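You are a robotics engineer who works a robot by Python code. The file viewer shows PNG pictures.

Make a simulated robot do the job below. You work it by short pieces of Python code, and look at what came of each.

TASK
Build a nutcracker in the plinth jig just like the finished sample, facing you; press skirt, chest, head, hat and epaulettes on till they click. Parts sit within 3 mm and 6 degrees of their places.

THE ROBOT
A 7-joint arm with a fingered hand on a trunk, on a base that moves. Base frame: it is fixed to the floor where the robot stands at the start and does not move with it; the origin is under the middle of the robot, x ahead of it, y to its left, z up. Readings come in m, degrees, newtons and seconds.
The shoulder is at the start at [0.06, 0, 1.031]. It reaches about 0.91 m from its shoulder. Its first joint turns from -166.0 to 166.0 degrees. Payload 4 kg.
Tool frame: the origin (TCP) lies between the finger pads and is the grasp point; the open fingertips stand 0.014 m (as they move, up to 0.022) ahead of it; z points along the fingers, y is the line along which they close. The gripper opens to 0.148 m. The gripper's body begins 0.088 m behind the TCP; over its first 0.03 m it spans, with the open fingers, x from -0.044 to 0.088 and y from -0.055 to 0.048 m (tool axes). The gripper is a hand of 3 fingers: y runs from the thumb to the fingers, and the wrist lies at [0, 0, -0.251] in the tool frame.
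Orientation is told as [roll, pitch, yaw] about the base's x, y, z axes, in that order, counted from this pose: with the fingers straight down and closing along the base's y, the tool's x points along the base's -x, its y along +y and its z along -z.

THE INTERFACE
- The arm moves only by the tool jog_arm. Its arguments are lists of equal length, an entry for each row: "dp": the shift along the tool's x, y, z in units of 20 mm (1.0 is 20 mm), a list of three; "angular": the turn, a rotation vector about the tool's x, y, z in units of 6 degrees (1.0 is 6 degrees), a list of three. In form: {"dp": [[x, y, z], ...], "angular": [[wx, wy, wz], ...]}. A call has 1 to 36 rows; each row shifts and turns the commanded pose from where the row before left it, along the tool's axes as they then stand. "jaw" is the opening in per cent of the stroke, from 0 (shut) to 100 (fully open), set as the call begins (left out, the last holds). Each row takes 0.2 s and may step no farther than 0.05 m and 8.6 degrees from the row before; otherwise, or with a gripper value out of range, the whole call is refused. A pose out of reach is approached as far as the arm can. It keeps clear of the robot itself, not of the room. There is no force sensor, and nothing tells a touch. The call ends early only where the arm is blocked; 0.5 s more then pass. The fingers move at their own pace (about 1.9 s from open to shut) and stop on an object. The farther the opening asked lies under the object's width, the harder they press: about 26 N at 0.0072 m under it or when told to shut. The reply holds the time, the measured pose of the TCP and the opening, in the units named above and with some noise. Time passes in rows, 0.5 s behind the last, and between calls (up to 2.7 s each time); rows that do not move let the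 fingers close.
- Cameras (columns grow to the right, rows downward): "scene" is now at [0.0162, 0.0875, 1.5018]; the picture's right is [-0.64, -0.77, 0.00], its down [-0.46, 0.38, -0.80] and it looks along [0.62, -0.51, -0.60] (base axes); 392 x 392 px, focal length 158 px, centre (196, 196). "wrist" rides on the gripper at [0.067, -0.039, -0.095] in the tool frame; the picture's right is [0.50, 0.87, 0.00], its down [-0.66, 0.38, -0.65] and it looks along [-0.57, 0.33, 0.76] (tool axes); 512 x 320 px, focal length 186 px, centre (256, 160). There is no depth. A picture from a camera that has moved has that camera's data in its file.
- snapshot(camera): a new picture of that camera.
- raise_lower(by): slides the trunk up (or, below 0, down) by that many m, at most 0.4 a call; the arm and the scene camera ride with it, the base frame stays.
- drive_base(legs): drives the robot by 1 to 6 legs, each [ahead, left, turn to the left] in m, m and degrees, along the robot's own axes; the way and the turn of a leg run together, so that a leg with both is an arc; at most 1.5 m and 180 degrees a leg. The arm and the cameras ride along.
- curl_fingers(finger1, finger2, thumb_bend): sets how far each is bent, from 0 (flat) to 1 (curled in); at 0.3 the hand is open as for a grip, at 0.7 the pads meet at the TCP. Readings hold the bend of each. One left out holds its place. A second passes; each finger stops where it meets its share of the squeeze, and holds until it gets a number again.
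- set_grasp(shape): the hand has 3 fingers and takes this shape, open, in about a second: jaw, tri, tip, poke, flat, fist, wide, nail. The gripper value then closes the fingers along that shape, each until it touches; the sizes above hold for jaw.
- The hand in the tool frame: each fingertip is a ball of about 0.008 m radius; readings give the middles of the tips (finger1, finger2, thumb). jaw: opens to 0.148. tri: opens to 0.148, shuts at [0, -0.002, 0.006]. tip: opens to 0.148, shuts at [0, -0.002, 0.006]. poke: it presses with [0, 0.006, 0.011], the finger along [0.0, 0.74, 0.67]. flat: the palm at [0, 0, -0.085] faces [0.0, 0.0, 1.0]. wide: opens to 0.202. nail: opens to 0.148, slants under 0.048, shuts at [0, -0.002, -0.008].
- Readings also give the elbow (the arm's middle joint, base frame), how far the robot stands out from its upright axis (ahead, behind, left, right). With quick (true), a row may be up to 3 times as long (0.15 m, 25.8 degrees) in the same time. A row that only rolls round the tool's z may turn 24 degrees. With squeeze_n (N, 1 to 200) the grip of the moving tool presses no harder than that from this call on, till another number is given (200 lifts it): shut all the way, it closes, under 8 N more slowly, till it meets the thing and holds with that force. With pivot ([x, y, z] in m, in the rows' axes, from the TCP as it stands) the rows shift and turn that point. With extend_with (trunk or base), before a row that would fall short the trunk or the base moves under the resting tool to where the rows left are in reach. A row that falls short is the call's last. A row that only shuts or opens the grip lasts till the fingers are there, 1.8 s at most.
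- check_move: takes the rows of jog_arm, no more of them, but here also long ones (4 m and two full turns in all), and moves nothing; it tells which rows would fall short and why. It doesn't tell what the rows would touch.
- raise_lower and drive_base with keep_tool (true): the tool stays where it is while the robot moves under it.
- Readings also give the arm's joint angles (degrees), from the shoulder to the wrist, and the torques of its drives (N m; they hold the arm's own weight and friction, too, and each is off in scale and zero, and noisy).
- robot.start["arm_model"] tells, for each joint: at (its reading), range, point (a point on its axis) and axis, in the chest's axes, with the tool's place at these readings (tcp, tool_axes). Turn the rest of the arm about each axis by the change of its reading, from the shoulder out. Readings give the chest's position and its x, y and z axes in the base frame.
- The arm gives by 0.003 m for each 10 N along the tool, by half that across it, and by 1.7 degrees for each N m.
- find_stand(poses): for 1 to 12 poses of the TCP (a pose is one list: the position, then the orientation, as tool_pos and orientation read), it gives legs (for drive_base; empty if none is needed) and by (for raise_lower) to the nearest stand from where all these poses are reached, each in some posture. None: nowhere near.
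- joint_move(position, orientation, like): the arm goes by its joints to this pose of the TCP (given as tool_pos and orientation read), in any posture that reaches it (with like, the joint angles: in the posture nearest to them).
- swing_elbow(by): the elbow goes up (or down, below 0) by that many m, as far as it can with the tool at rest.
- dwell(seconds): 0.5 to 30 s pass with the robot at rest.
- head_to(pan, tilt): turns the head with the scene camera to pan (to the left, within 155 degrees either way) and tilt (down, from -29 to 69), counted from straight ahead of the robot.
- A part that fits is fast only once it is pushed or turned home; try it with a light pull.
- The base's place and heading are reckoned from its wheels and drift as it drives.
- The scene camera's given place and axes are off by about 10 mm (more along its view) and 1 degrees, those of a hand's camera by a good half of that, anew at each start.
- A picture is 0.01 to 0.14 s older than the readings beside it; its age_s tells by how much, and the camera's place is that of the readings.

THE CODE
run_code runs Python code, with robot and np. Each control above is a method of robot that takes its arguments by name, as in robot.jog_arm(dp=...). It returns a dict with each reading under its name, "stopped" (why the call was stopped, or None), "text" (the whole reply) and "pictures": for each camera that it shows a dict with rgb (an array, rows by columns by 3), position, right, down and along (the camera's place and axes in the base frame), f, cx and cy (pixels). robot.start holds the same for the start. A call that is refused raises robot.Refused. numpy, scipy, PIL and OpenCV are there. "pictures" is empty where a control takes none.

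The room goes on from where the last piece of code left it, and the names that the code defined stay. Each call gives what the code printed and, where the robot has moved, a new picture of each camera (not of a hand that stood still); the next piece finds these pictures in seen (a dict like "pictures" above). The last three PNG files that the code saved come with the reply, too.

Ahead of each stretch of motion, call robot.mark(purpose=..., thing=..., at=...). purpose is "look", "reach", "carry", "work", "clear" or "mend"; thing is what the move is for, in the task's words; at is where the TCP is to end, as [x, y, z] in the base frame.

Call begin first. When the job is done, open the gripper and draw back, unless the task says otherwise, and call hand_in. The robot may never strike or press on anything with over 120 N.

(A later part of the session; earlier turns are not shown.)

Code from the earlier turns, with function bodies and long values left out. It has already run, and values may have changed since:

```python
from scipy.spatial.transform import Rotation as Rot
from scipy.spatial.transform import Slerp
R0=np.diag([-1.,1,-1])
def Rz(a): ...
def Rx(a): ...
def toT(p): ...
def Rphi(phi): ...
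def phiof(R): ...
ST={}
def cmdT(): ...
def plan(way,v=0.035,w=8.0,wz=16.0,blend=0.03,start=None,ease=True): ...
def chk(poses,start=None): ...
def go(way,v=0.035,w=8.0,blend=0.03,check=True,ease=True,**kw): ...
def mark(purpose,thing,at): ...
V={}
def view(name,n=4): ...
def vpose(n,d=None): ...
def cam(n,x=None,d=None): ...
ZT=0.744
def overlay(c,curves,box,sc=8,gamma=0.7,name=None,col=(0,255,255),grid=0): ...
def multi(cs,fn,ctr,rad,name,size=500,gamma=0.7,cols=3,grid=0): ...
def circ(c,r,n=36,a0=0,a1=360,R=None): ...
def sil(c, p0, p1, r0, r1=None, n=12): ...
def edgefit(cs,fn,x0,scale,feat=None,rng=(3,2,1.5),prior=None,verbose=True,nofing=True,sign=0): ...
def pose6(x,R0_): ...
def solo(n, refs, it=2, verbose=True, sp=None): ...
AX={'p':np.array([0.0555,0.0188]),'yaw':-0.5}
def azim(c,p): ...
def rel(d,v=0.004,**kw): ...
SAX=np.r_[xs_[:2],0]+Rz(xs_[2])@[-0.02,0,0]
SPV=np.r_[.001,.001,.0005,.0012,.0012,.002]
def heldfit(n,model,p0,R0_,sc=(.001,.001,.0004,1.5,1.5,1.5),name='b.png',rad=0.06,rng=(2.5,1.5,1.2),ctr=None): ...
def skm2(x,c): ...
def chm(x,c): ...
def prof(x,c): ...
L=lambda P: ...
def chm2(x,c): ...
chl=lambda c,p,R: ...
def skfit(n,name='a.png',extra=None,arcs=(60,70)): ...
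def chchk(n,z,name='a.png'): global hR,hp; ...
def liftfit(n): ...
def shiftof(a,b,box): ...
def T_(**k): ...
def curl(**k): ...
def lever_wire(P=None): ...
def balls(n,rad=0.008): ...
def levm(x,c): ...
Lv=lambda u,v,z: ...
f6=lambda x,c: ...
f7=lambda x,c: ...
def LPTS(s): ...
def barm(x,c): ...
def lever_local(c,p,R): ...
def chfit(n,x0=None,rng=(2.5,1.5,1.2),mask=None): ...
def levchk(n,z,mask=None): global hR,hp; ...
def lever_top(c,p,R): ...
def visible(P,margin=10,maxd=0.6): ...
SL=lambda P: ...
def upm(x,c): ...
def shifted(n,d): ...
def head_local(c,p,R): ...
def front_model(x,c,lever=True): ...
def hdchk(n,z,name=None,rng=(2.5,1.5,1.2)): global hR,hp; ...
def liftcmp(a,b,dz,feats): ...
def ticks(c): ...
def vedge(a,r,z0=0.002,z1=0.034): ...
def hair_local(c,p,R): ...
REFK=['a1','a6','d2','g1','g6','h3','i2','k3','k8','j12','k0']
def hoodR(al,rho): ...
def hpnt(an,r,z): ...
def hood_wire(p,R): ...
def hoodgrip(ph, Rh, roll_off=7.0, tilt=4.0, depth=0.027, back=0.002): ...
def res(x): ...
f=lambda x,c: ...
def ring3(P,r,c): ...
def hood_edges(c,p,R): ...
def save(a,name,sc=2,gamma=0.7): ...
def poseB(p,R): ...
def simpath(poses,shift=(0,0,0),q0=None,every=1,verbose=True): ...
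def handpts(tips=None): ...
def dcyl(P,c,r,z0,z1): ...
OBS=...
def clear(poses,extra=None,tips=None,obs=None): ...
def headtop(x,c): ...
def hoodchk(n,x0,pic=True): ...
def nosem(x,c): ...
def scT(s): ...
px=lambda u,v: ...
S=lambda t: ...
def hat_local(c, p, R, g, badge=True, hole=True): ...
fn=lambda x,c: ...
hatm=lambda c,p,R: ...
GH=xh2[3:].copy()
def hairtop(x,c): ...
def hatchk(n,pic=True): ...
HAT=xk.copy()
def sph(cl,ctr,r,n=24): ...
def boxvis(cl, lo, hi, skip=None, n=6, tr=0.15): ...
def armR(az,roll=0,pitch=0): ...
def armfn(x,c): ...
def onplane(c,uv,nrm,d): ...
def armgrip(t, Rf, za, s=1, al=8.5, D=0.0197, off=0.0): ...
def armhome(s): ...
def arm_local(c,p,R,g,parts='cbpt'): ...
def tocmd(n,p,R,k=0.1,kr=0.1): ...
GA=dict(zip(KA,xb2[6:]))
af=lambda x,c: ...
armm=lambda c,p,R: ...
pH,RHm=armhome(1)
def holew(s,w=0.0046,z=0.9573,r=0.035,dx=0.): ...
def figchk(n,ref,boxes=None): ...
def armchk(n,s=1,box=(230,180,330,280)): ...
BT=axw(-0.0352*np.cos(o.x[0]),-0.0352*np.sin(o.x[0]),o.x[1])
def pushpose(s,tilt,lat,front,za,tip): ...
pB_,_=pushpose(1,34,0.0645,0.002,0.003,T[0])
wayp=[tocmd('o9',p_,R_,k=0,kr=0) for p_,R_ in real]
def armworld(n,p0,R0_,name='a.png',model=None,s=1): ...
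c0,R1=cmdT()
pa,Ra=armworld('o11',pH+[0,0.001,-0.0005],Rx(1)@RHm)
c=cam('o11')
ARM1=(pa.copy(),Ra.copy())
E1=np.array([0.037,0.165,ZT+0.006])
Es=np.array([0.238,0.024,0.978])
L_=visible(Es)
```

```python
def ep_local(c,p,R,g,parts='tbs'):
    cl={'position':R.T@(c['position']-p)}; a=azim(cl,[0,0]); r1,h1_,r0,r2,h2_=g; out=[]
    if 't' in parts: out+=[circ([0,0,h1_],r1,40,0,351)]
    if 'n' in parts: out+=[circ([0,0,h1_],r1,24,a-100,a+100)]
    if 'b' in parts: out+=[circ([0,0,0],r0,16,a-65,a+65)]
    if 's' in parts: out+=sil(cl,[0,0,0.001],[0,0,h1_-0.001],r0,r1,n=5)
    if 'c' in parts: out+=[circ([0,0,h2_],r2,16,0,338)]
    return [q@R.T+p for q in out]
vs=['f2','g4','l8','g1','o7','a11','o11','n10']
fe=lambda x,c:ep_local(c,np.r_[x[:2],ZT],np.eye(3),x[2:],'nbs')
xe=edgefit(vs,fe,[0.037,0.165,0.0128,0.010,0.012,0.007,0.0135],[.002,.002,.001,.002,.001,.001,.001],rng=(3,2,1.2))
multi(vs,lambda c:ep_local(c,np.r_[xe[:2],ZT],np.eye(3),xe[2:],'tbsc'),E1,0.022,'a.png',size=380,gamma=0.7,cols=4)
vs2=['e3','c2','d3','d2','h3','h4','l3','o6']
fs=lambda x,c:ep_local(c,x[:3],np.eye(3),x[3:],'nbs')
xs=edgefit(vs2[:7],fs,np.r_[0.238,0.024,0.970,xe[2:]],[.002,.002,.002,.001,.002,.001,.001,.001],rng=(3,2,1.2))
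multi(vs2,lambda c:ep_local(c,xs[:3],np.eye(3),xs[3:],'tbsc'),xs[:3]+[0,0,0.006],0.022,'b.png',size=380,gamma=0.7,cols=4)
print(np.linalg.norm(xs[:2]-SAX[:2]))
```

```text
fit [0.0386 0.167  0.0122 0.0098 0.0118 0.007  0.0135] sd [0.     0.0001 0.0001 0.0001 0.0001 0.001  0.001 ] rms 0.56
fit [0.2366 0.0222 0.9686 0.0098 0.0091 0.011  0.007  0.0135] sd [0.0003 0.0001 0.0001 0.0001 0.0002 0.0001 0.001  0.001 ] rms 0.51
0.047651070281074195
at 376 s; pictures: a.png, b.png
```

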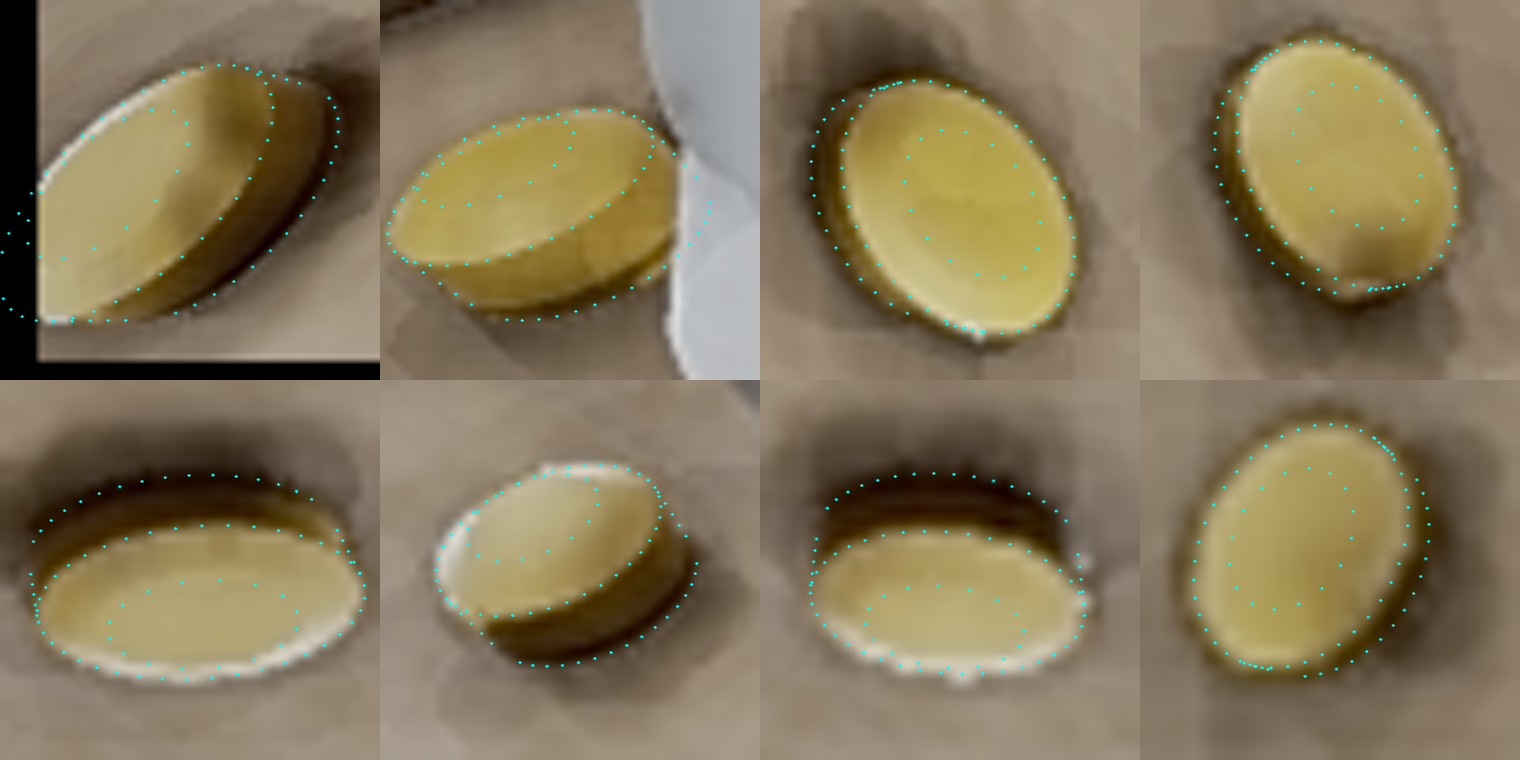

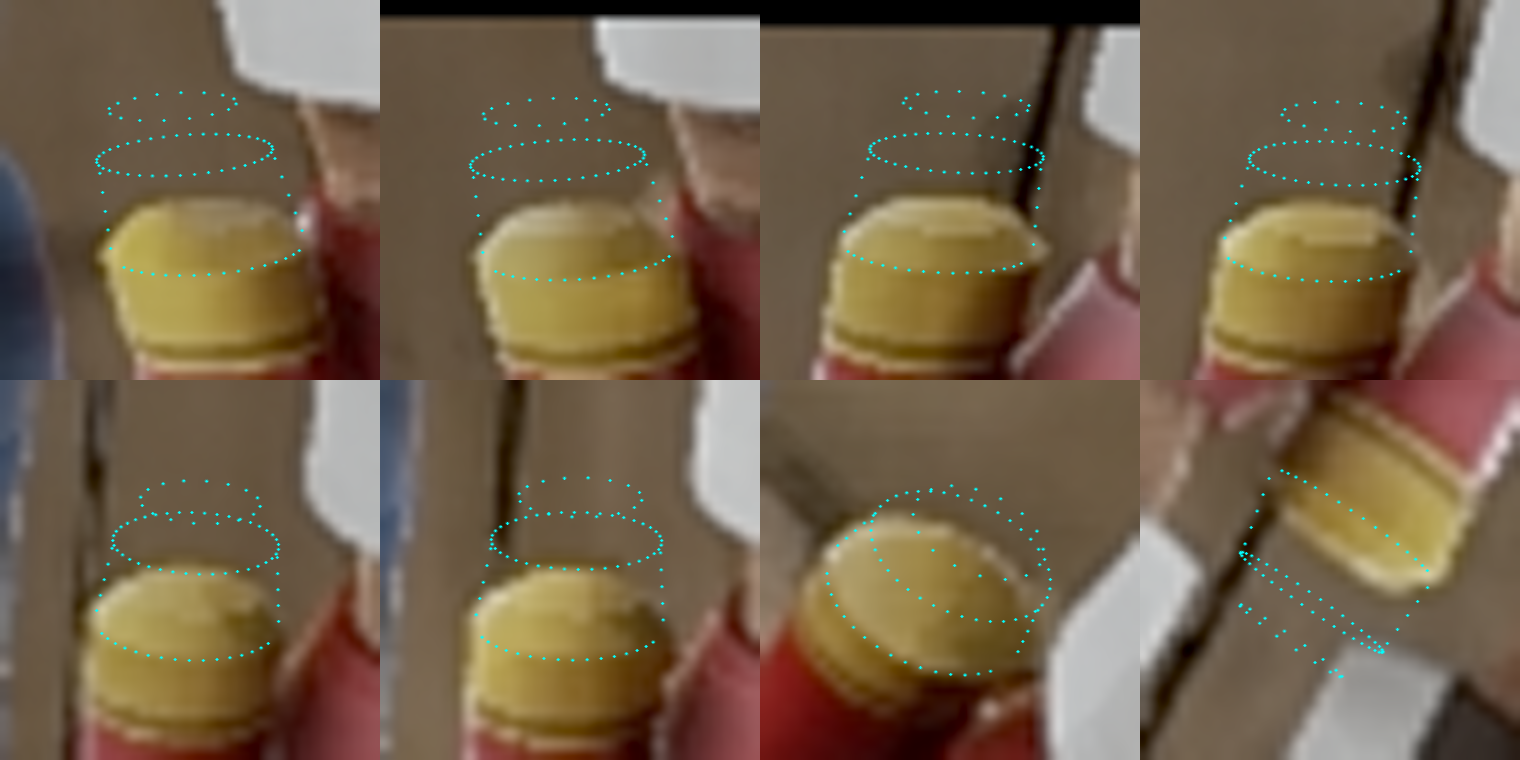

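```python
GE=np.array([0.0122,0.0098,0.0118,0.007,0.0135]); E1=np.r_[xe[:2],ZT]
OBS['arm1']=(ARM1[0][:2],0.013,0.89,0.977); OBS['jig']=(AX['p']+[-0.01,0],0.10,0.70,0.77)
def leanR(az,t):   # thumb toward azimuth az, wrist leaning t degrees that way
    return Rz(az+90)@Rx(t)@R0
Re=leanR(180,17); print(Re,phiof(Re))
pinch=np.array([0,0.0115,0.006])
pke=E1+[0,0,0.008]-Re@pinch; hov=pke+[0,0,0.045]
c0,R1=cmdT(); sl=Slerp([0,1],Rot.from_matrix([R1,Rphi(-80)])); S=lambda t:sl(t).as_matrix()
way=[((0.012,-0.075,1.0),S(0.1)),((0.02,-0.065,1.13),S(0.55)),((0.03,0.03,1.17),S(0.95)),((0.03,0.16,1.12),Rphi(-65)),((0.028,0.172,0.92),Re),(hov+[0,-0.003,0],Re)]
ps=plan(way,v=0.035,w=7); print(len(ps),chk(ps)); clear(ps)
```

```text
[[ 0.      0.9563  0.2924]
 [ 1.     -0.     -0.    ]
 [ 0.      0.2924 -0.9563]] -60.0
29 would fall short: row 22, 23, 24, 25, 26, 27, 28, 29 (row 22: joint 4 at its end (1 is at the shoulder); short by 0.013 m and 1.0 degrees; the last pose is in reach with the trunk moved by -0.3 m; with extend_with the robot looks for a place from which the rows are in reach)
   body (0.0357, 0, [-0.0, -0.011, 0.007])
   head (0.04, 0, [-0.0, -0.011, 0.007])
   beard (0.0466, 0, [-0.0, -0.011, 0.007])
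   handle (0.0823, 0, [-0.0, -0.011, 0.007])
   sample (0.1455, 0, [0.039, 0.022, 0.006])
   sample top (0.1484, 10, [0.053, 0.03, -0.012])
   hat (0.0424, 5, [0.039, 0.022, 0.006])
   arm1 (0.025, 0, [-0.0, -0.011, 0.007])
   jig (0.0205, 28, [-0.037, 0.021, 0.006])
at 376 s; pictures: scene, wrist
```

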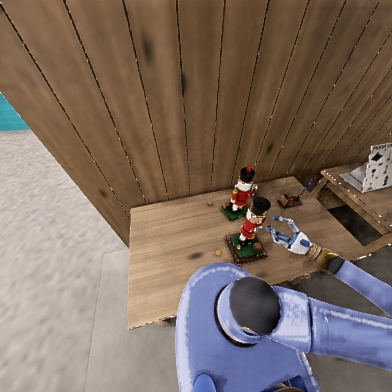

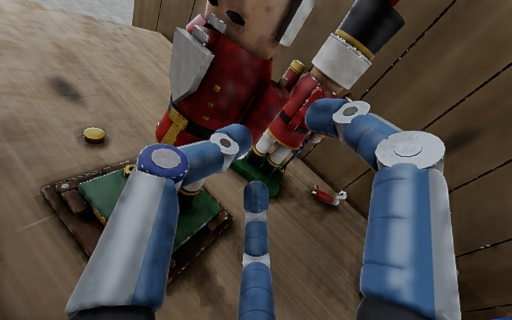

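```python
Re=leanR(60,17); print(phiof(Re))
pke=E1+[0,0,0.008]-Re@pinch; hov=pke+[0,0,0.045]
sl=Slerp([0,1],Rot.from_matrix([R1,Rphi(-135)])); S=lambda t:sl(t).as_matrix()
way=[((0.012,-0.075,1.0),S(0.1)),((0.03,-0.065,1.13),S(0.6)),((0.045,0.03,1.17),S(1.0)),((0.05,0.17,1.12),Rphi(-165)),((0.05,0.185,0.92),Re),(hov+[0,-0.003,0],Re)]
ps=plan(way,v=0.035,w=7); print(len(ps),chk(ps)); clear(ps)
Rp=leanR(-89.3,19); top1=ARM1[0]+ARM1[1][:,2]*0.0122; pp=top1+[0,0,0.008]-Rp@pinch
way2=[(pke+[0,0,0.1],Re),((0.05,0.17,1.12),Rphi(-110)),((0.055,0.02,1.17),Rphi(-40)),((0.057,-0.08,1.13),leanR(-115,15)),((0.057,-0.065,1.02),Rp),(pp+[0,0,0.012],Rp),(pp,Rp)]
ps2=plan(way2,v=0.035,w=8,start=(pke,Re)); print(len(ps2),chk(ps[1::2]+[(pke,Re)]+ps2[1::2]+[ps2[-1]]))
```

```text
180.0
29 every row is in reach
   body (0.0356, 0, [-0.0, -0.011, 0.007])
   head (0.0398, 0, [-0.0, -0.011, 0.007])
   beard (0.0467, 0, [-0.0, -0.011, 0.007])
   handle (0.0821, 0, [-0.0, -0.011, 0.007])
   sample (0.1456, 0, [0.039, 0.022, 0.006])
   sample top (0.1188, 13, [0.053, 0.03, -0.012])
   hat (0.0362, 6, [-0.0, -0.011, 0.007])
   arm1 (0.0248, 0, [-0.0, -0.011, 0.007])
   jig (0.0261, 28, [0.039, 0.022, 0.006])
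33 every row is in reach
at 376 s; pictures: scene, wrist
```

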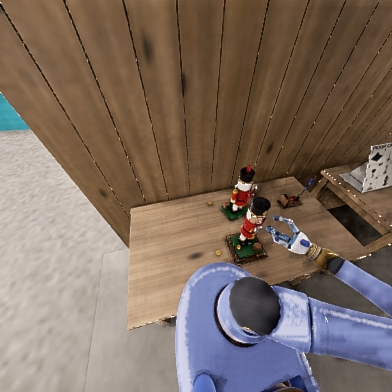

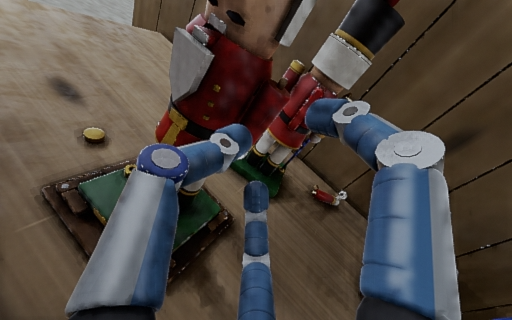

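```python
mark('reach','epaulette',pke)
go(way[:3]+[((0.05,0.175,1.10),Rphi(-168))],v=0.035,w=7)
print('elbow',toT(np.array(ST['r']['elbow'])))
rest=[((0.05,0.185,0.92),Re),(hov+[0,-0.003,0],Re)]
ps=plan(rest,v=0.035,w=7); print(chk(ps)); simpath(ps,every=3);
```

```text
t 380.5 T [0.0497 0.1801 1.1023] rpy [ -0.5   0.  162.3] phi 192.3 err mm [-0.3  5.1  2.3] deg [ 0.48 -0.15  0.33] w 0.0355 stop None
  q [-69.3, 61.2, -123.8, 126.4, 47.4, 96.4, 39.8] tau [0.09, -13.0, -3.47, -4.74, -0.08, 0.07, -0.07] bend [0.51, 0.51, 0.68]
elbow [-0.0961  0.464   1.2919]
every row is in reach
0 [0.05  0.176 1.083] [ -69   64 -122  128   49   94   41] e 0.0 elbow [-0.09   0.47   1.281] wrist [0.053 0.182 1.333]
3 [0.05  0.181 0.987] [ -71   77 -109  135   59   87   49] e 0.0 elbow [-0.087  0.504  1.202] wrist [0.072 0.222 1.234]
6 [0.049 0.183 0.892] [-73  85 -91 137  71  78  59] e 0.0 elbow [-0.093  0.518  1.147] wrist [0.086 0.246 1.132]
9 [0.045 0.176 0.807] [-71  89 -76 136  85  70  58] e 0.0 elbow [-0.081  0.514  1.109] wrist [0.082 0.239 1.047]
10 [0.045 0.175 0.798] [-70  90 -75 136  87  70  58] e 0.0 elbow [-0.08   0.513  1.103] wrist [0.082 0.238 1.037]
at 380 s; pictures: scene, wrist
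```

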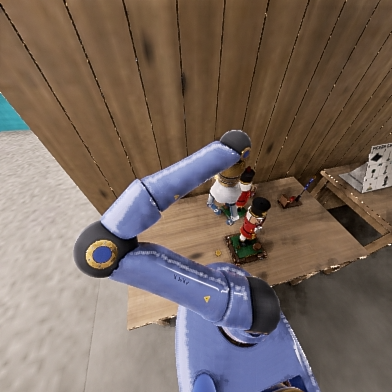

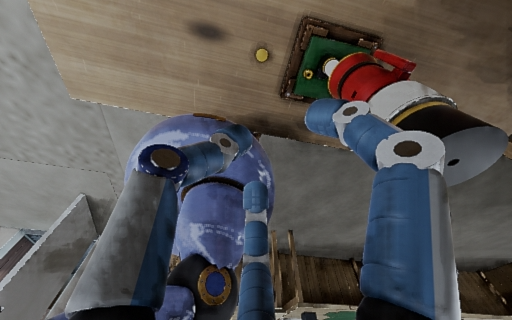

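```python
go(rest,v=0.035,w=7)
view('p0'); solo('p0',REFK+['l8','m0'],sp=SPV*3)
curl(finger1=0.55,finger2=0.55,thumb_bend=1.0)
view('p1'); save(V['p1']['rgb'],'a.png',2.5)
```

```text
t 383.1 T [0.0457 0.1829 0.7962] rpy [ 16.5  -0.1 150.1] phi 180.1 err mm [ 0.8  7.9 -1.4] deg [ 0.48 -0.16  0.13] w 0.0355 stop None
  q [-72.6, 95.4, -77.2, 136.1, 89.0, 76.2, 58.0] tau [0.0, -15.29, -4.31, 1.64, -0.23, -0.34, -0.06] bend [0.51, 0.51, 0.68]
p0 mount [ 0.0678 -0.0405 -0.0938] [-36.96 -21.25  57.21] | vs cmd [ 0.0645 -0.0472 -0.0948] [-36.56 -21.49  56.92]
p0 matches [('a1', 16), ('a6', 6), ('d2', 7), ('g1', 15), ('g6', 11), ('h3', 9), ('i2', 9), ('k3', 8), ('k8', 11), ('k0', 12), ('l8', 18), ('m0', 23)] d [-2.17 -0.57  1.1 ] [-0.01 -0.02 -0.11] rms 0.35 pose [0.0442 0.1827 0.7964]
t 384.3 T [0.0457 0.1829 0.7964] rpy [ 16.5  -0.1 150.1] phi 180.1 err mm [ 0.8  7.9 -1.2] deg [ 0.48 -0.16  0.13] w 0.0242 stop None
  q [-72.6, 95.4, -77.2, 136.2, 89.0, 76.2, 57.9] tau [-0.16, -15.39, -4.38, 1.4, -0.3, -0.24, -0.04] bend [0.55, 0.55, 0.98]
  tips [[0.0313, 0.0172, 0.0057], [-0.0315, 0.0178, 0.0064], [0.0004, 0.0203, -0.0175]] R [35.7 36.2 20.3]
p1 mount [ 0.0679 -0.0404 -0.0938] [-36.92 -21.24  57.2 ] | vs cmd [ 0.0645 -0.047  -0.0951] [-36.51 -21.48  56.91]
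at 384 s; pictures: scene, wrist, a.png
```

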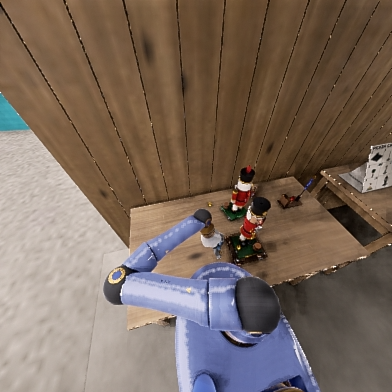

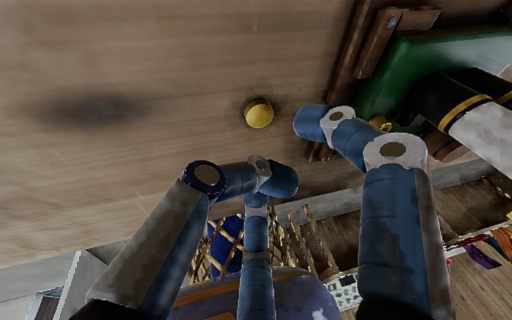

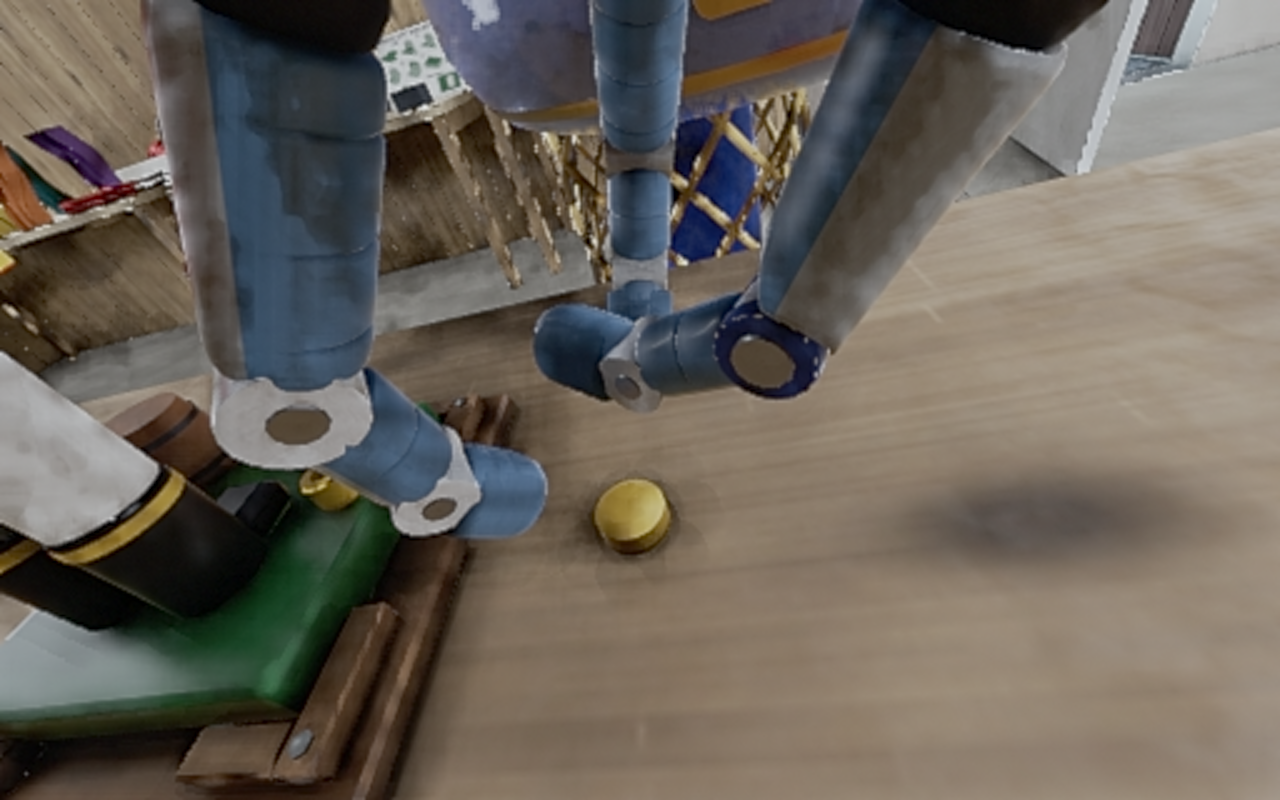

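```python
V['p1']['d']=V['p0']['d'].copy(); solo('p1',['p0','l8','m0','g1','a1'],sp=SPV*3)
def epfit(n,e0,name=None):
    c=cam(n); x=edgefit([c],lambda x,c:ep_local(c,np.r_[x,ZT],np.eye(3),GE,'ts'),e0[:2],[.002,.002],rng=(3,2,1.2))
    pt,Rt=vpose(n); W=np.array(V[n]['r']['fingertips'])@Rt.T+pt
    if name: multi([c],lambda c:ep_local(c,np.r_[x,ZT],np.eye(3),GE,'tbs')+[sph(c,t,0.008) for t in W],np.r_[x,ZT+0.008],0.04,name,size=900)
    print('ep in tool',np.round(Rt.T@(np.r_[x,ZT+0.008]-pt)*1e3,1),'tips over table',np.round((W[:,2]-ZT)*1e3,1)); return np.r_[x,ZT]
E1=epfit('p1',E1)
pinch=np.array([0,0.011,0.006]); pke=E1+[0,0,0.0082]-Re@pinch
p_,R_=tocmd('p1',pke+[0,0,0.003],Re)
go([(p_+[0,0,0.015],R_),(p_,R_)],v=0.012,w=2,blend=0.005,squeeze_n=15)
view('p2'); solo('p2',['p0','p1','l8','m0','g1','a1'],sp=SPV*3); E1=epfit('p2',E1,'a.png')
```

```text
p1 matches [('p0', 39), ('l8', 9), ('m0', 20), ('g1', 24), ('a1', 6)] d [-2.11 -0.59  1.02] [ 0.   -0.02 -0.1 ] rms 0.31 pose [0.0442 0.1826 0.7966]
fit [0.0385 0.1671] sd [0.0001 0.0001] rms 0.45
ep in tool [ 2.8  2.5 49. ] tips over table [53.7 53.3 76.9]
t 385.8 T [0.0461 0.177  0.757 ] rpy [ 16.9   0.1 150.3] phi 180.3 err mm [0.9 6.  0.1] deg [ 0.5  -0.31  0.42] w 0.0382 stop None
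  q [-71.8, 98.7, -71.4, 133.5, 94.5, 73.6, 59.0] tau [-0.35, -15.93, -4.42, 2.29, -0.22, -0.21, -0.06] bend [0.55, 0.55, 0.98]
p2 mount [ 0.068  -0.0417 -0.0959] [-37.23 -21.37  57.27] | vs cmd [ 0.0651 -0.0466 -0.0983] [-36.69 -21.39  56.79]
p2 matches [('p0', 22), ('p1', 27), ('l8', 5), ('m0', 14), ('g1', 9), ('a1', 3)] d [-1.92 -0.    0.02] [ 0.09  0.08 -0.28] rms 0.3 pose [0.0453 0.1781 0.7571]
fit [0.0385 0.1672] sd [0.0001 0.0001] rms 0.54
ep in tool [-0.4 10.2 10.3] tips over table [14.4 14.  57. ]
at 386 s; pictures: scene, wrist, a.png
```

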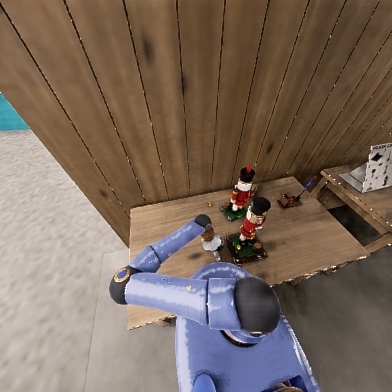

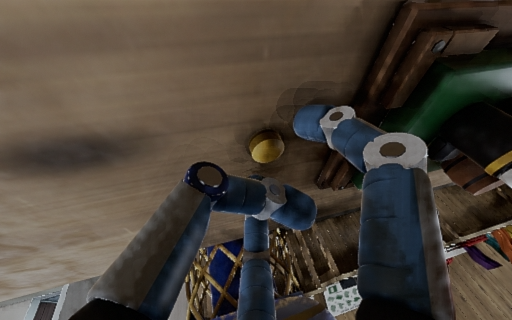

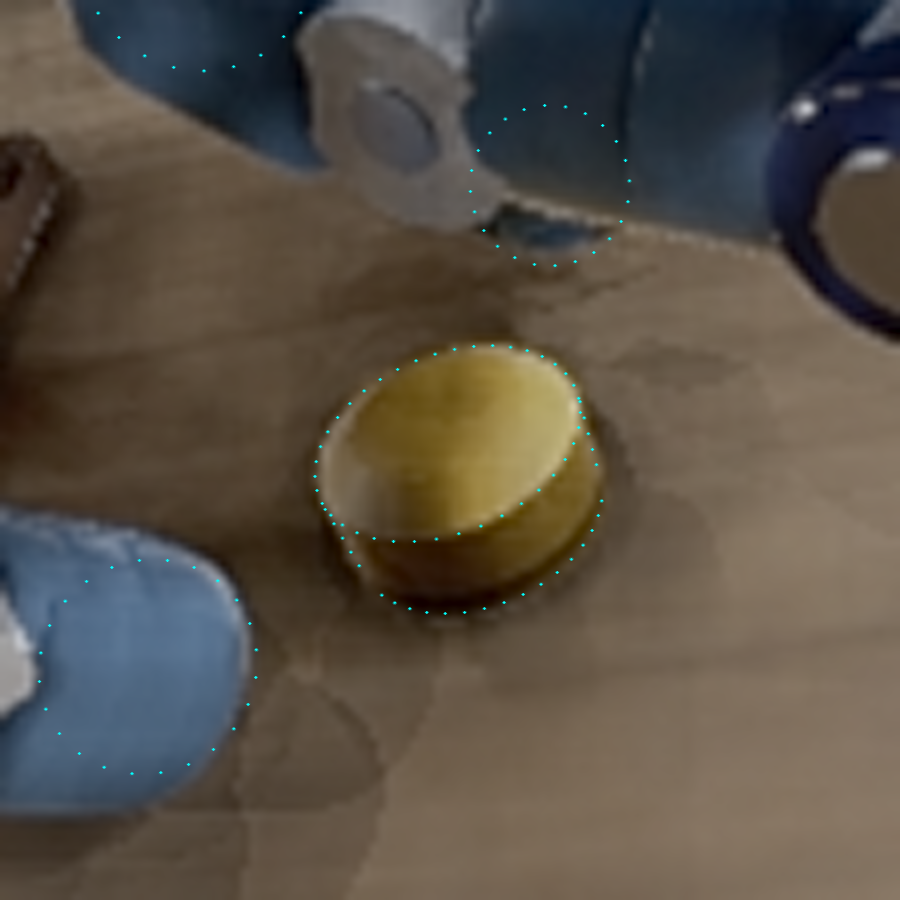

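```python
print(ST['r']['fingertips'])
rel(np.array([0,0,-0.004])+Re[:,0]*(-0.0003),v=0.003)
curl(finger1=0.70,finger2=0.70)
view('p3'); V['p3']['d']=V['p2']['d'].copy()
epm=lambda c,p,R:ep_local(c,p,R,GE,'tbs')
hE,hRE=heldfit('p3',epm,np.array([0,0.008,0.006])+Re.T@[0,0,-0.008],Re.T,sc=(.002,.003,.0005,3,3,.01),name='a.png',rad=0.04,rng=(4,2.5,1.5),ctr=[0,0.008,0.006])
T=np.array(V['p3']['r']['fingertips']); print('tips in ep frame',np.round((T-hE)@hRE*1e3,1).tolist(),Re[:,0],Re[:,1])
```

```text
[[0.0313, 0.0172, 0.0057], [-0.0315, 0.0178, 0.0064], [0.0002, 0.0279, -0.0355]]
t 386.8 T [0.0464 0.1785 0.7526] rpy [ 16.9   0.  150.3] phi 180.3 err mm [ 1.3  7.4 -0.3] deg [ 0.55 -0.22  0.42] w 0.0403 stop None
  q [-72.1, 98.8, -70.7, 133.3, 95.0, 73.3, 59.4] tau [-0.11, -15.46, -4.43, 2.15, -0.32, -0.22, -0.06] bend [0.55, 0.55, 1.0]
t 388.0 T [0.0457 0.1795 0.7547] rpy [ 17.3   0.2 150.2] phi 180.2 err mm [0.7 8.4 1.8] deg [ 0.1  -0.19  0.32] w 0.0406 stop None
  q [-72.2, 98.7, -71.0, 133.4, 94.7, 73.2, 59.6] tau [-0.46, -15.71, -2.74, 1.33, 0.12, 0.8, -0.01] bend [0.59, 0.6, 0.99]
  tips [[0.0231, 0.0129, 0.0106], [-0.0199, 0.0124, 0.0087], [-0.0001, 0.028, -0.0374]] R [26.5 23.4 28. ]
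p3 mount [ 0.0692 -0.0391 -0.0957] [-36.74 -21.27  57.19] | vs cmd [ 0.0651 -0.0459 -0.1001] [-36.5  -21.08  56.94]
fit [ 0.0017  0.0083  0.0145  1.6728  0.5516 -0.    ] sd [0.0003 0.0002 0.0004 0.5259 0.6036 0.01  ] rms 0.66
tips in ep frame [[17.0, -13.5, 5.0], [-19.6, 9.1, 7.0], [-2.1, -1.1, 55.5]] [ 0.866 -0.5    0.   ] [-0.4782 -0.8282  0.2924]
at 388 s; pictures: scene, wrist, a.png
```

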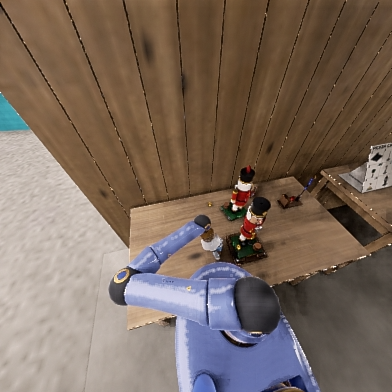

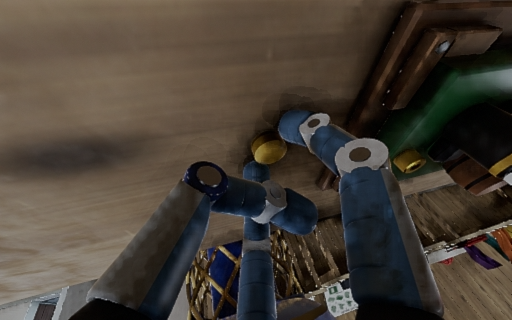

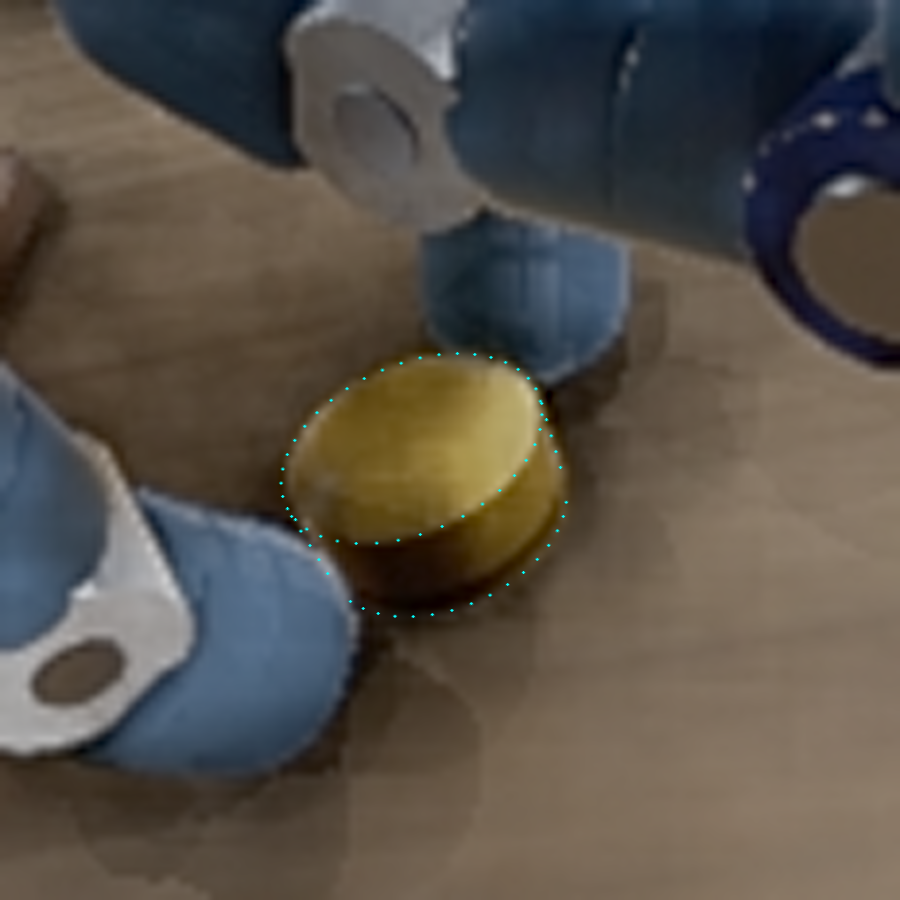

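```python
mark('mend','epaulette',cmdT()[0]+[0,0,0.002])
curl(finger1=0.57,finger2=0.57)
rel(np.array([0,0,0.002])+Re[:,1]*0.0008,v=0.002)
view('p4'); solo('p4',['p0','p1','p2','l8','m0','g1'],sp=SPV*3); E1=epfit('p4',E1,'a.png'); print(ST['r']['fingertips'])
```

```text
t 389.3 T [0.0458 0.1796 0.7544] rpy [ 17.3   0.3 150.2] phi 180.2 err mm [0.8 8.5 1.5] deg [ 0.05 -0.28  0.32] w 0.0428 stop None
  q [-72.3, 98.7, -71.0, 133.4, 94.8, 73.1, 59.6] tau [-0.38, -15.02, -2.72, 1.83, -0.3, 0.83, -0.02] bend [0.56, 0.55, 1.0]
  tips [[0.0281, 0.016, 0.0102], [-0.0294, 0.0178, 0.0098], [-0.0001, 0.028, -0.0374]] R [32.3 34.4 28. ]
t 390.3 T [0.0459 0.1781 0.7553] rpy [ 17.2   0.3 150.3] phi 180.3 err mm [1.3 7.6 0.1] deg [ 0.14 -0.33  0.42] w 0.0407 stop None
  q [-72.3, 98.6, -71.0, 133.7, 94.8, 73.1, 59.3] tau [0.07, -15.59, -3.24, 1.44, -0.33, 0.78, -0.07] bend [0.58, 0.56, 1.0]
p4 mount [ 0.0673 -0.0404 -0.0964] [-37.   -21.38  57.25] | vs cmd [ 0.0638 -0.0472 -0.0993] [-36.62 -21.11  56.95]
p4 matches [('p0', 22), ('p1', 26), ('p2', 27), ('l8', 6), ('m0', 14), ('g1', 10)] d [-2.02  0.16  0.23] [ 0.13 -0.01 -0.24] rms 0.27 pose [0.0445 0.179  0.7559]
fit [0.0391 0.1668] sd [0.0001 0.0001] rms 0.42
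ep in tool [ 1.4 11.   9.3] tips over table [ 7.5  9.6 57.7]
[[0.0239, 0.0154, 0.0113], [-0.0274, 0.0159, 0.0091], [-0.0001, 0.028, -0.0374]]
at 390 s; pictures: scene, wrist, a.png
```

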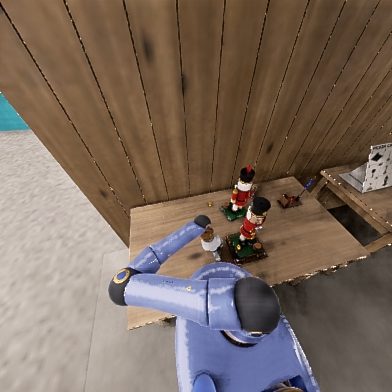

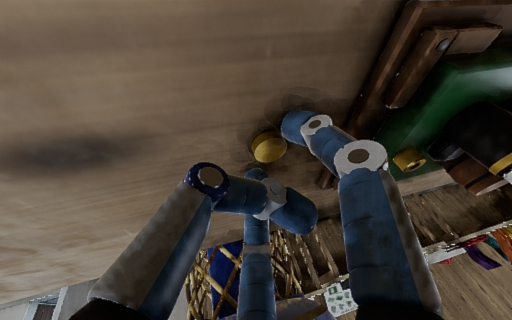

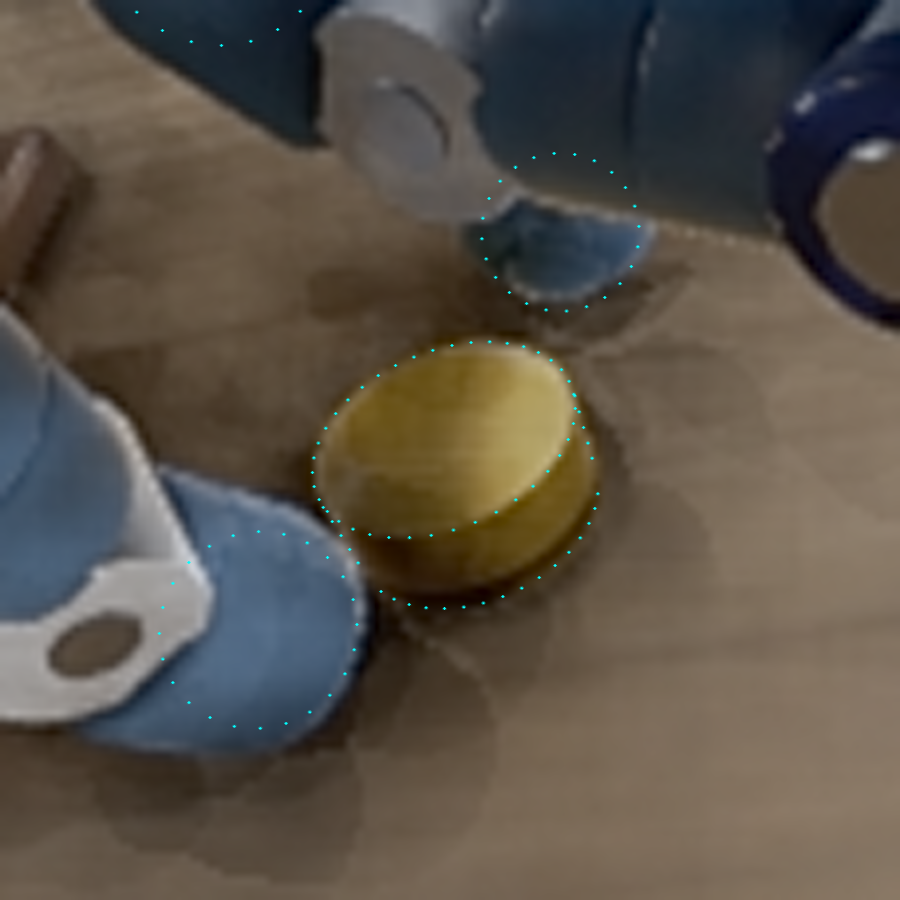

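```python
curl(finger1=0.52,finger2=0.52)
view('p5'); solo('p5',['p0','p1','p2','l8','m0','g1'],sp=SPV*3); E1=epfit('p5',E1,'a.png')
```

```text
t 391.5 T [0.046  0.1785 0.7538] rpy [ 17.   -0.1 150.3] phi 180.3 err mm [ 1.4  8.1 -1.4] deg [ 0.51 -0.08  0.42] w 0.0453 stop None
  q [-72.1, 98.6, -70.8, 133.5, 94.9, 73.3, 59.2] tau [-0.16, -15.54, -4.34, 2.04, -0.32, -0.18, -0.03] bend [0.51, 0.52, 0.99]
  tips [[0.0368, 0.0216, 0.0089], [-0.036, 0.0193, 0.0062], [-0.0001, 0.028, -0.0374]] R [42.7 40.8 28. ]
p5 mount [ 0.0679 -0.0386 -0.0959] [-37.02 -21.26  57.33] | vs cmd [ 0.0648 -0.0461 -0.0972] [-36.67 -21.37  56.76]
p5 matches [('p0', 23), ('p1', 26), ('p2', 26), ('l8', 5), ('m0', 12), ('g1', 11)] d [-2.67  0.79  0.38] [ 0.11  0.01 -0.39] rms 0.3 pose [0.0437 0.1791 0.7546]
fit [0.0391 0.1667] sd [0.0001 0.0001] rms 0.52
ep in tool [ 2.2 11.2  8. ] tips over table [10.  12.2 56.3]
at 391 s; pictures: scene, wrist, a.png
```

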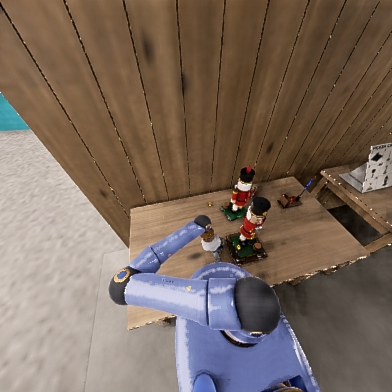

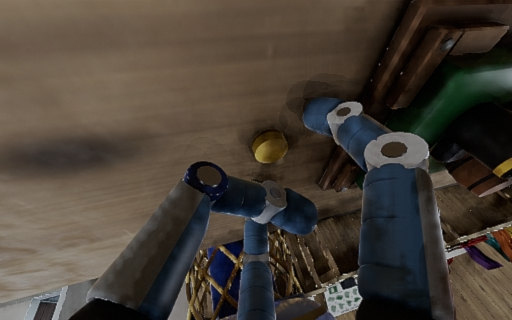

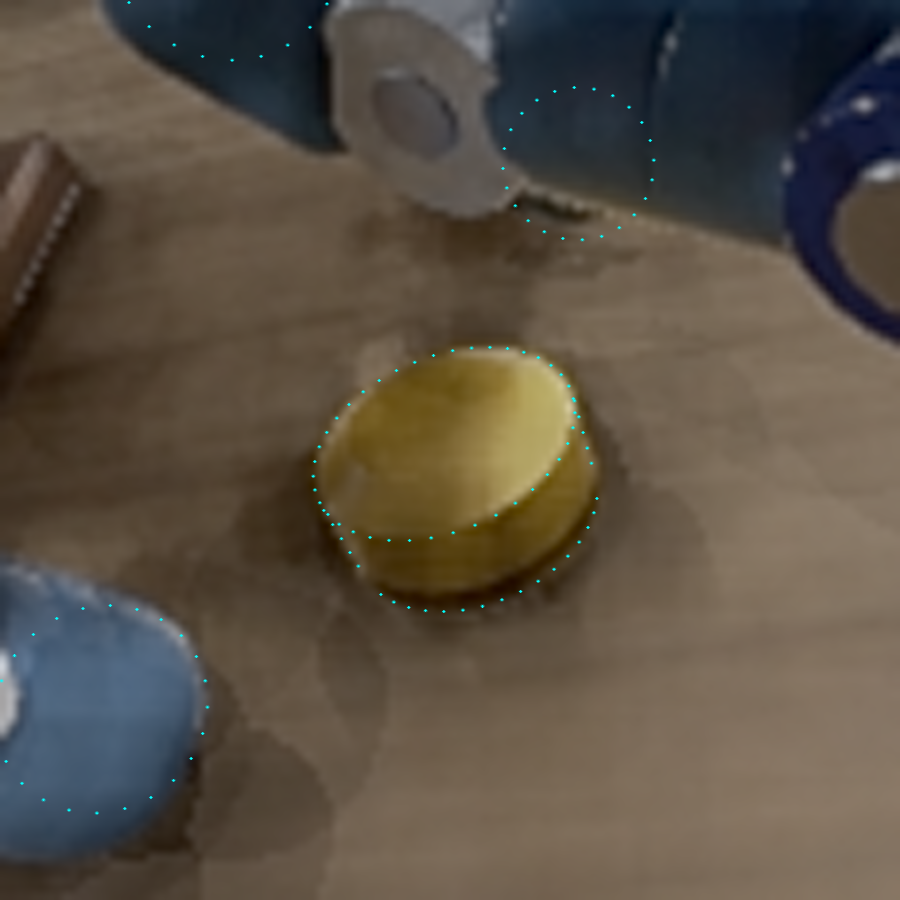

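```python
rel(np.array([0,0,0.0008])+Re[:,0]*0.0018,v=0.002,squeeze_n=8)
curl(finger1=0.605,finger2=0.605)
view('p6'); solo('p6',['p0','p1','p2','l8','m0','g1'],sp=SPV*3); E1=epfit('p6',E1,'a.png')
```

```text
t 392.5 T [0.0469 0.1762 0.7557] rpy [ 17.   -0.1 150.3] phi 180.3 err mm [ 0.7  6.7 -0.3] deg [ 0.51 -0.08  0.42] w 0.0425 stop None
  q [-71.6, 98.6, -71.0, 133.5, 94.8, 73.3, 58.8] tau [-0.21, -15.07, -4.29, 2.09, -0.33, -0.24, -0.02] bend [0.52, 0.52, 1.0]
t 393.8 T [0.0469 0.1763 0.7557] rpy [ 17.   -0.1 150.3] phi 180.3 err mm [ 0.7  6.8 -0.3] deg [ 0.51 -0.08  0.42] w 0.0371 stop None
  q [-71.7, 98.6, -71.0, 133.5, 94.8, 73.3, 58.8] tau [-0.16, -15.37, -4.35, 1.96, -0.31, -0.23, -0.04] bend [0.59, 0.59, 1.0]
  tips [[0.0232, 0.0134, 0.0055], [-0.0236, 0.0144, 0.0065], [-0.0001, 0.028, -0.0374]] R [26.8 27.6 28. ]
p6 mount [ 0.0672 -0.0394 -0.0961] [-37.06 -21.29  57.32] | vs cmd [ 0.0642 -0.0451 -0.098 ] [-36.71 -21.4   56.76]
p6 matches [('p0', 22), ('p1', 27), ('p2', 27), ('l8', 4), ('m0', 14), ('g1', 11)] d [-2.59  0.9  -0.4 ] [ 0.04  0.01 -0.22] rms 0.26 pose [0.0446 0.1775 0.7558]
fit [0.0393 0.1671] sd [0.0001 0.0001] rms 0.56
ep in tool [0.6 9.5 8.7] tips over table [12.1 11.6 57.4]
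at 394 s; pictures: scene, wrist, a.png
```

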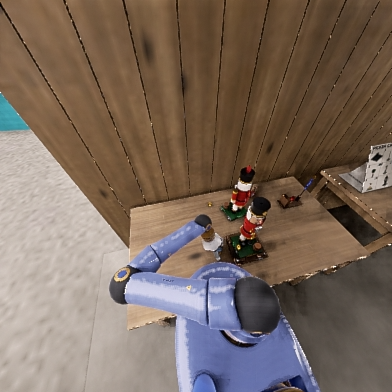

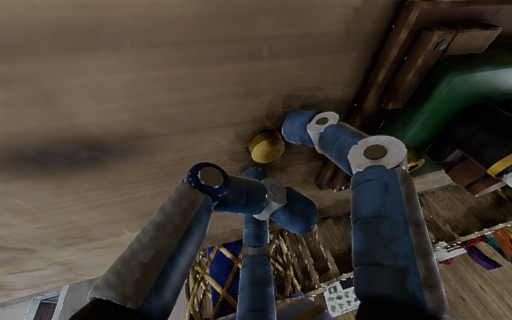

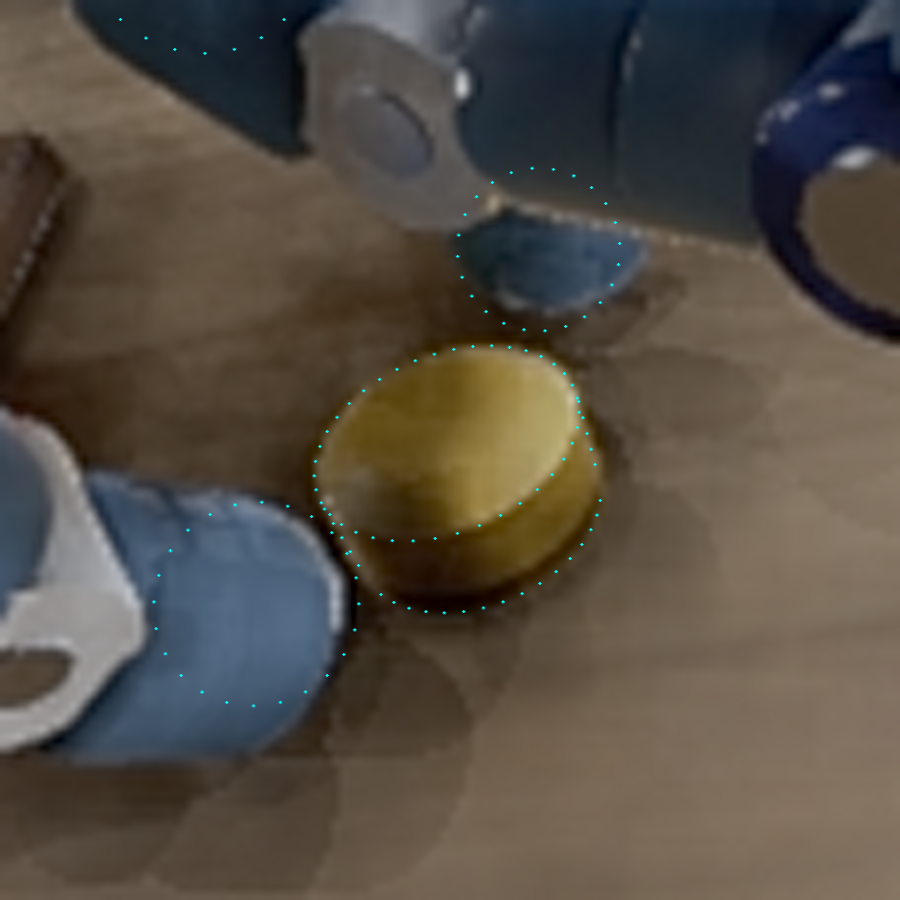

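```python
rel([0,0,-0.001],v=0.002)
curl(finger1=0.70,finger2=0.70)
view('p7')
hE,hRE=heldfit('p7',epm,np.array([0,0.008,0.0075])+Re.T@[0,0,-0.008],Re.T,sc=(.002,.003,.0005,3,3,.01),name='a.png',rad=0.04,rng=(4,2.5,1.5),ctr=[0,0.008,0.006])
T=np.array(V['p7']['r']['fingertips']); print('tips in ep frame',np.round((T-hE)@hRE@Rz(-30)*1e3,1).tolist())
```

```text
t 394.9 T [0.0458 0.1787 0.754 ] rpy [ 17.   -0.1 150.3] phi 180.3 err mm [-0.4  9.1 -1. ] deg [ 0.51 -0.08  0.42] w 0.0377 stop None
  q [-71.9, 98.6, -70.7, 133.5, 94.9, 73.2, 59.1] tau [-0.01, -15.58, -4.38, 2.14, -0.32, -0.21, -0.06] bend [0.6, 0.6, 1.0]
t 396.2 T [0.0453 0.1781 0.7545] rpy [ 17.2  -0.1 150.3] phi 180.3 err mm [-0.8  8.6 -0.5] deg [0.34 0.02 0.42] w 0.0392 stop None
  q [-72.0, 98.5, -70.9, 133.6, 94.7, 73.2, 59.1] tau [-0.35, -15.83, -3.66, 1.36, -0.02, 0.22, -0.01] bend [0.61, 0.62, 1.0]
  tips [[0.0191, 0.0106, 0.0091], [-0.0195, 0.0093, 0.0092], [0.0002, 0.0292, -0.0395]] R [21.8 21.6 29.2]
p7 mount [ 0.0682 -0.0393 -0.0968] [-36.78 -21.29  57.42] | vs cmd [ 0.0629 -0.0461 -0.0986] [-36.61 -21.31  56.9 ]
fit [0.0009 0.0072 0.0155 0.8043 0.5132 0.    ] sd [0.0003 0.0002 0.0004 0.59   0.817  0.01  ] rms 0.49
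tips in ep frame [[18.2, -1.3, 6.9], [-20.3, -0.0, 6.8], [-0.2, -4.1, 59.1]]
at 396 s; pictures: scene, wrist, a.png
```

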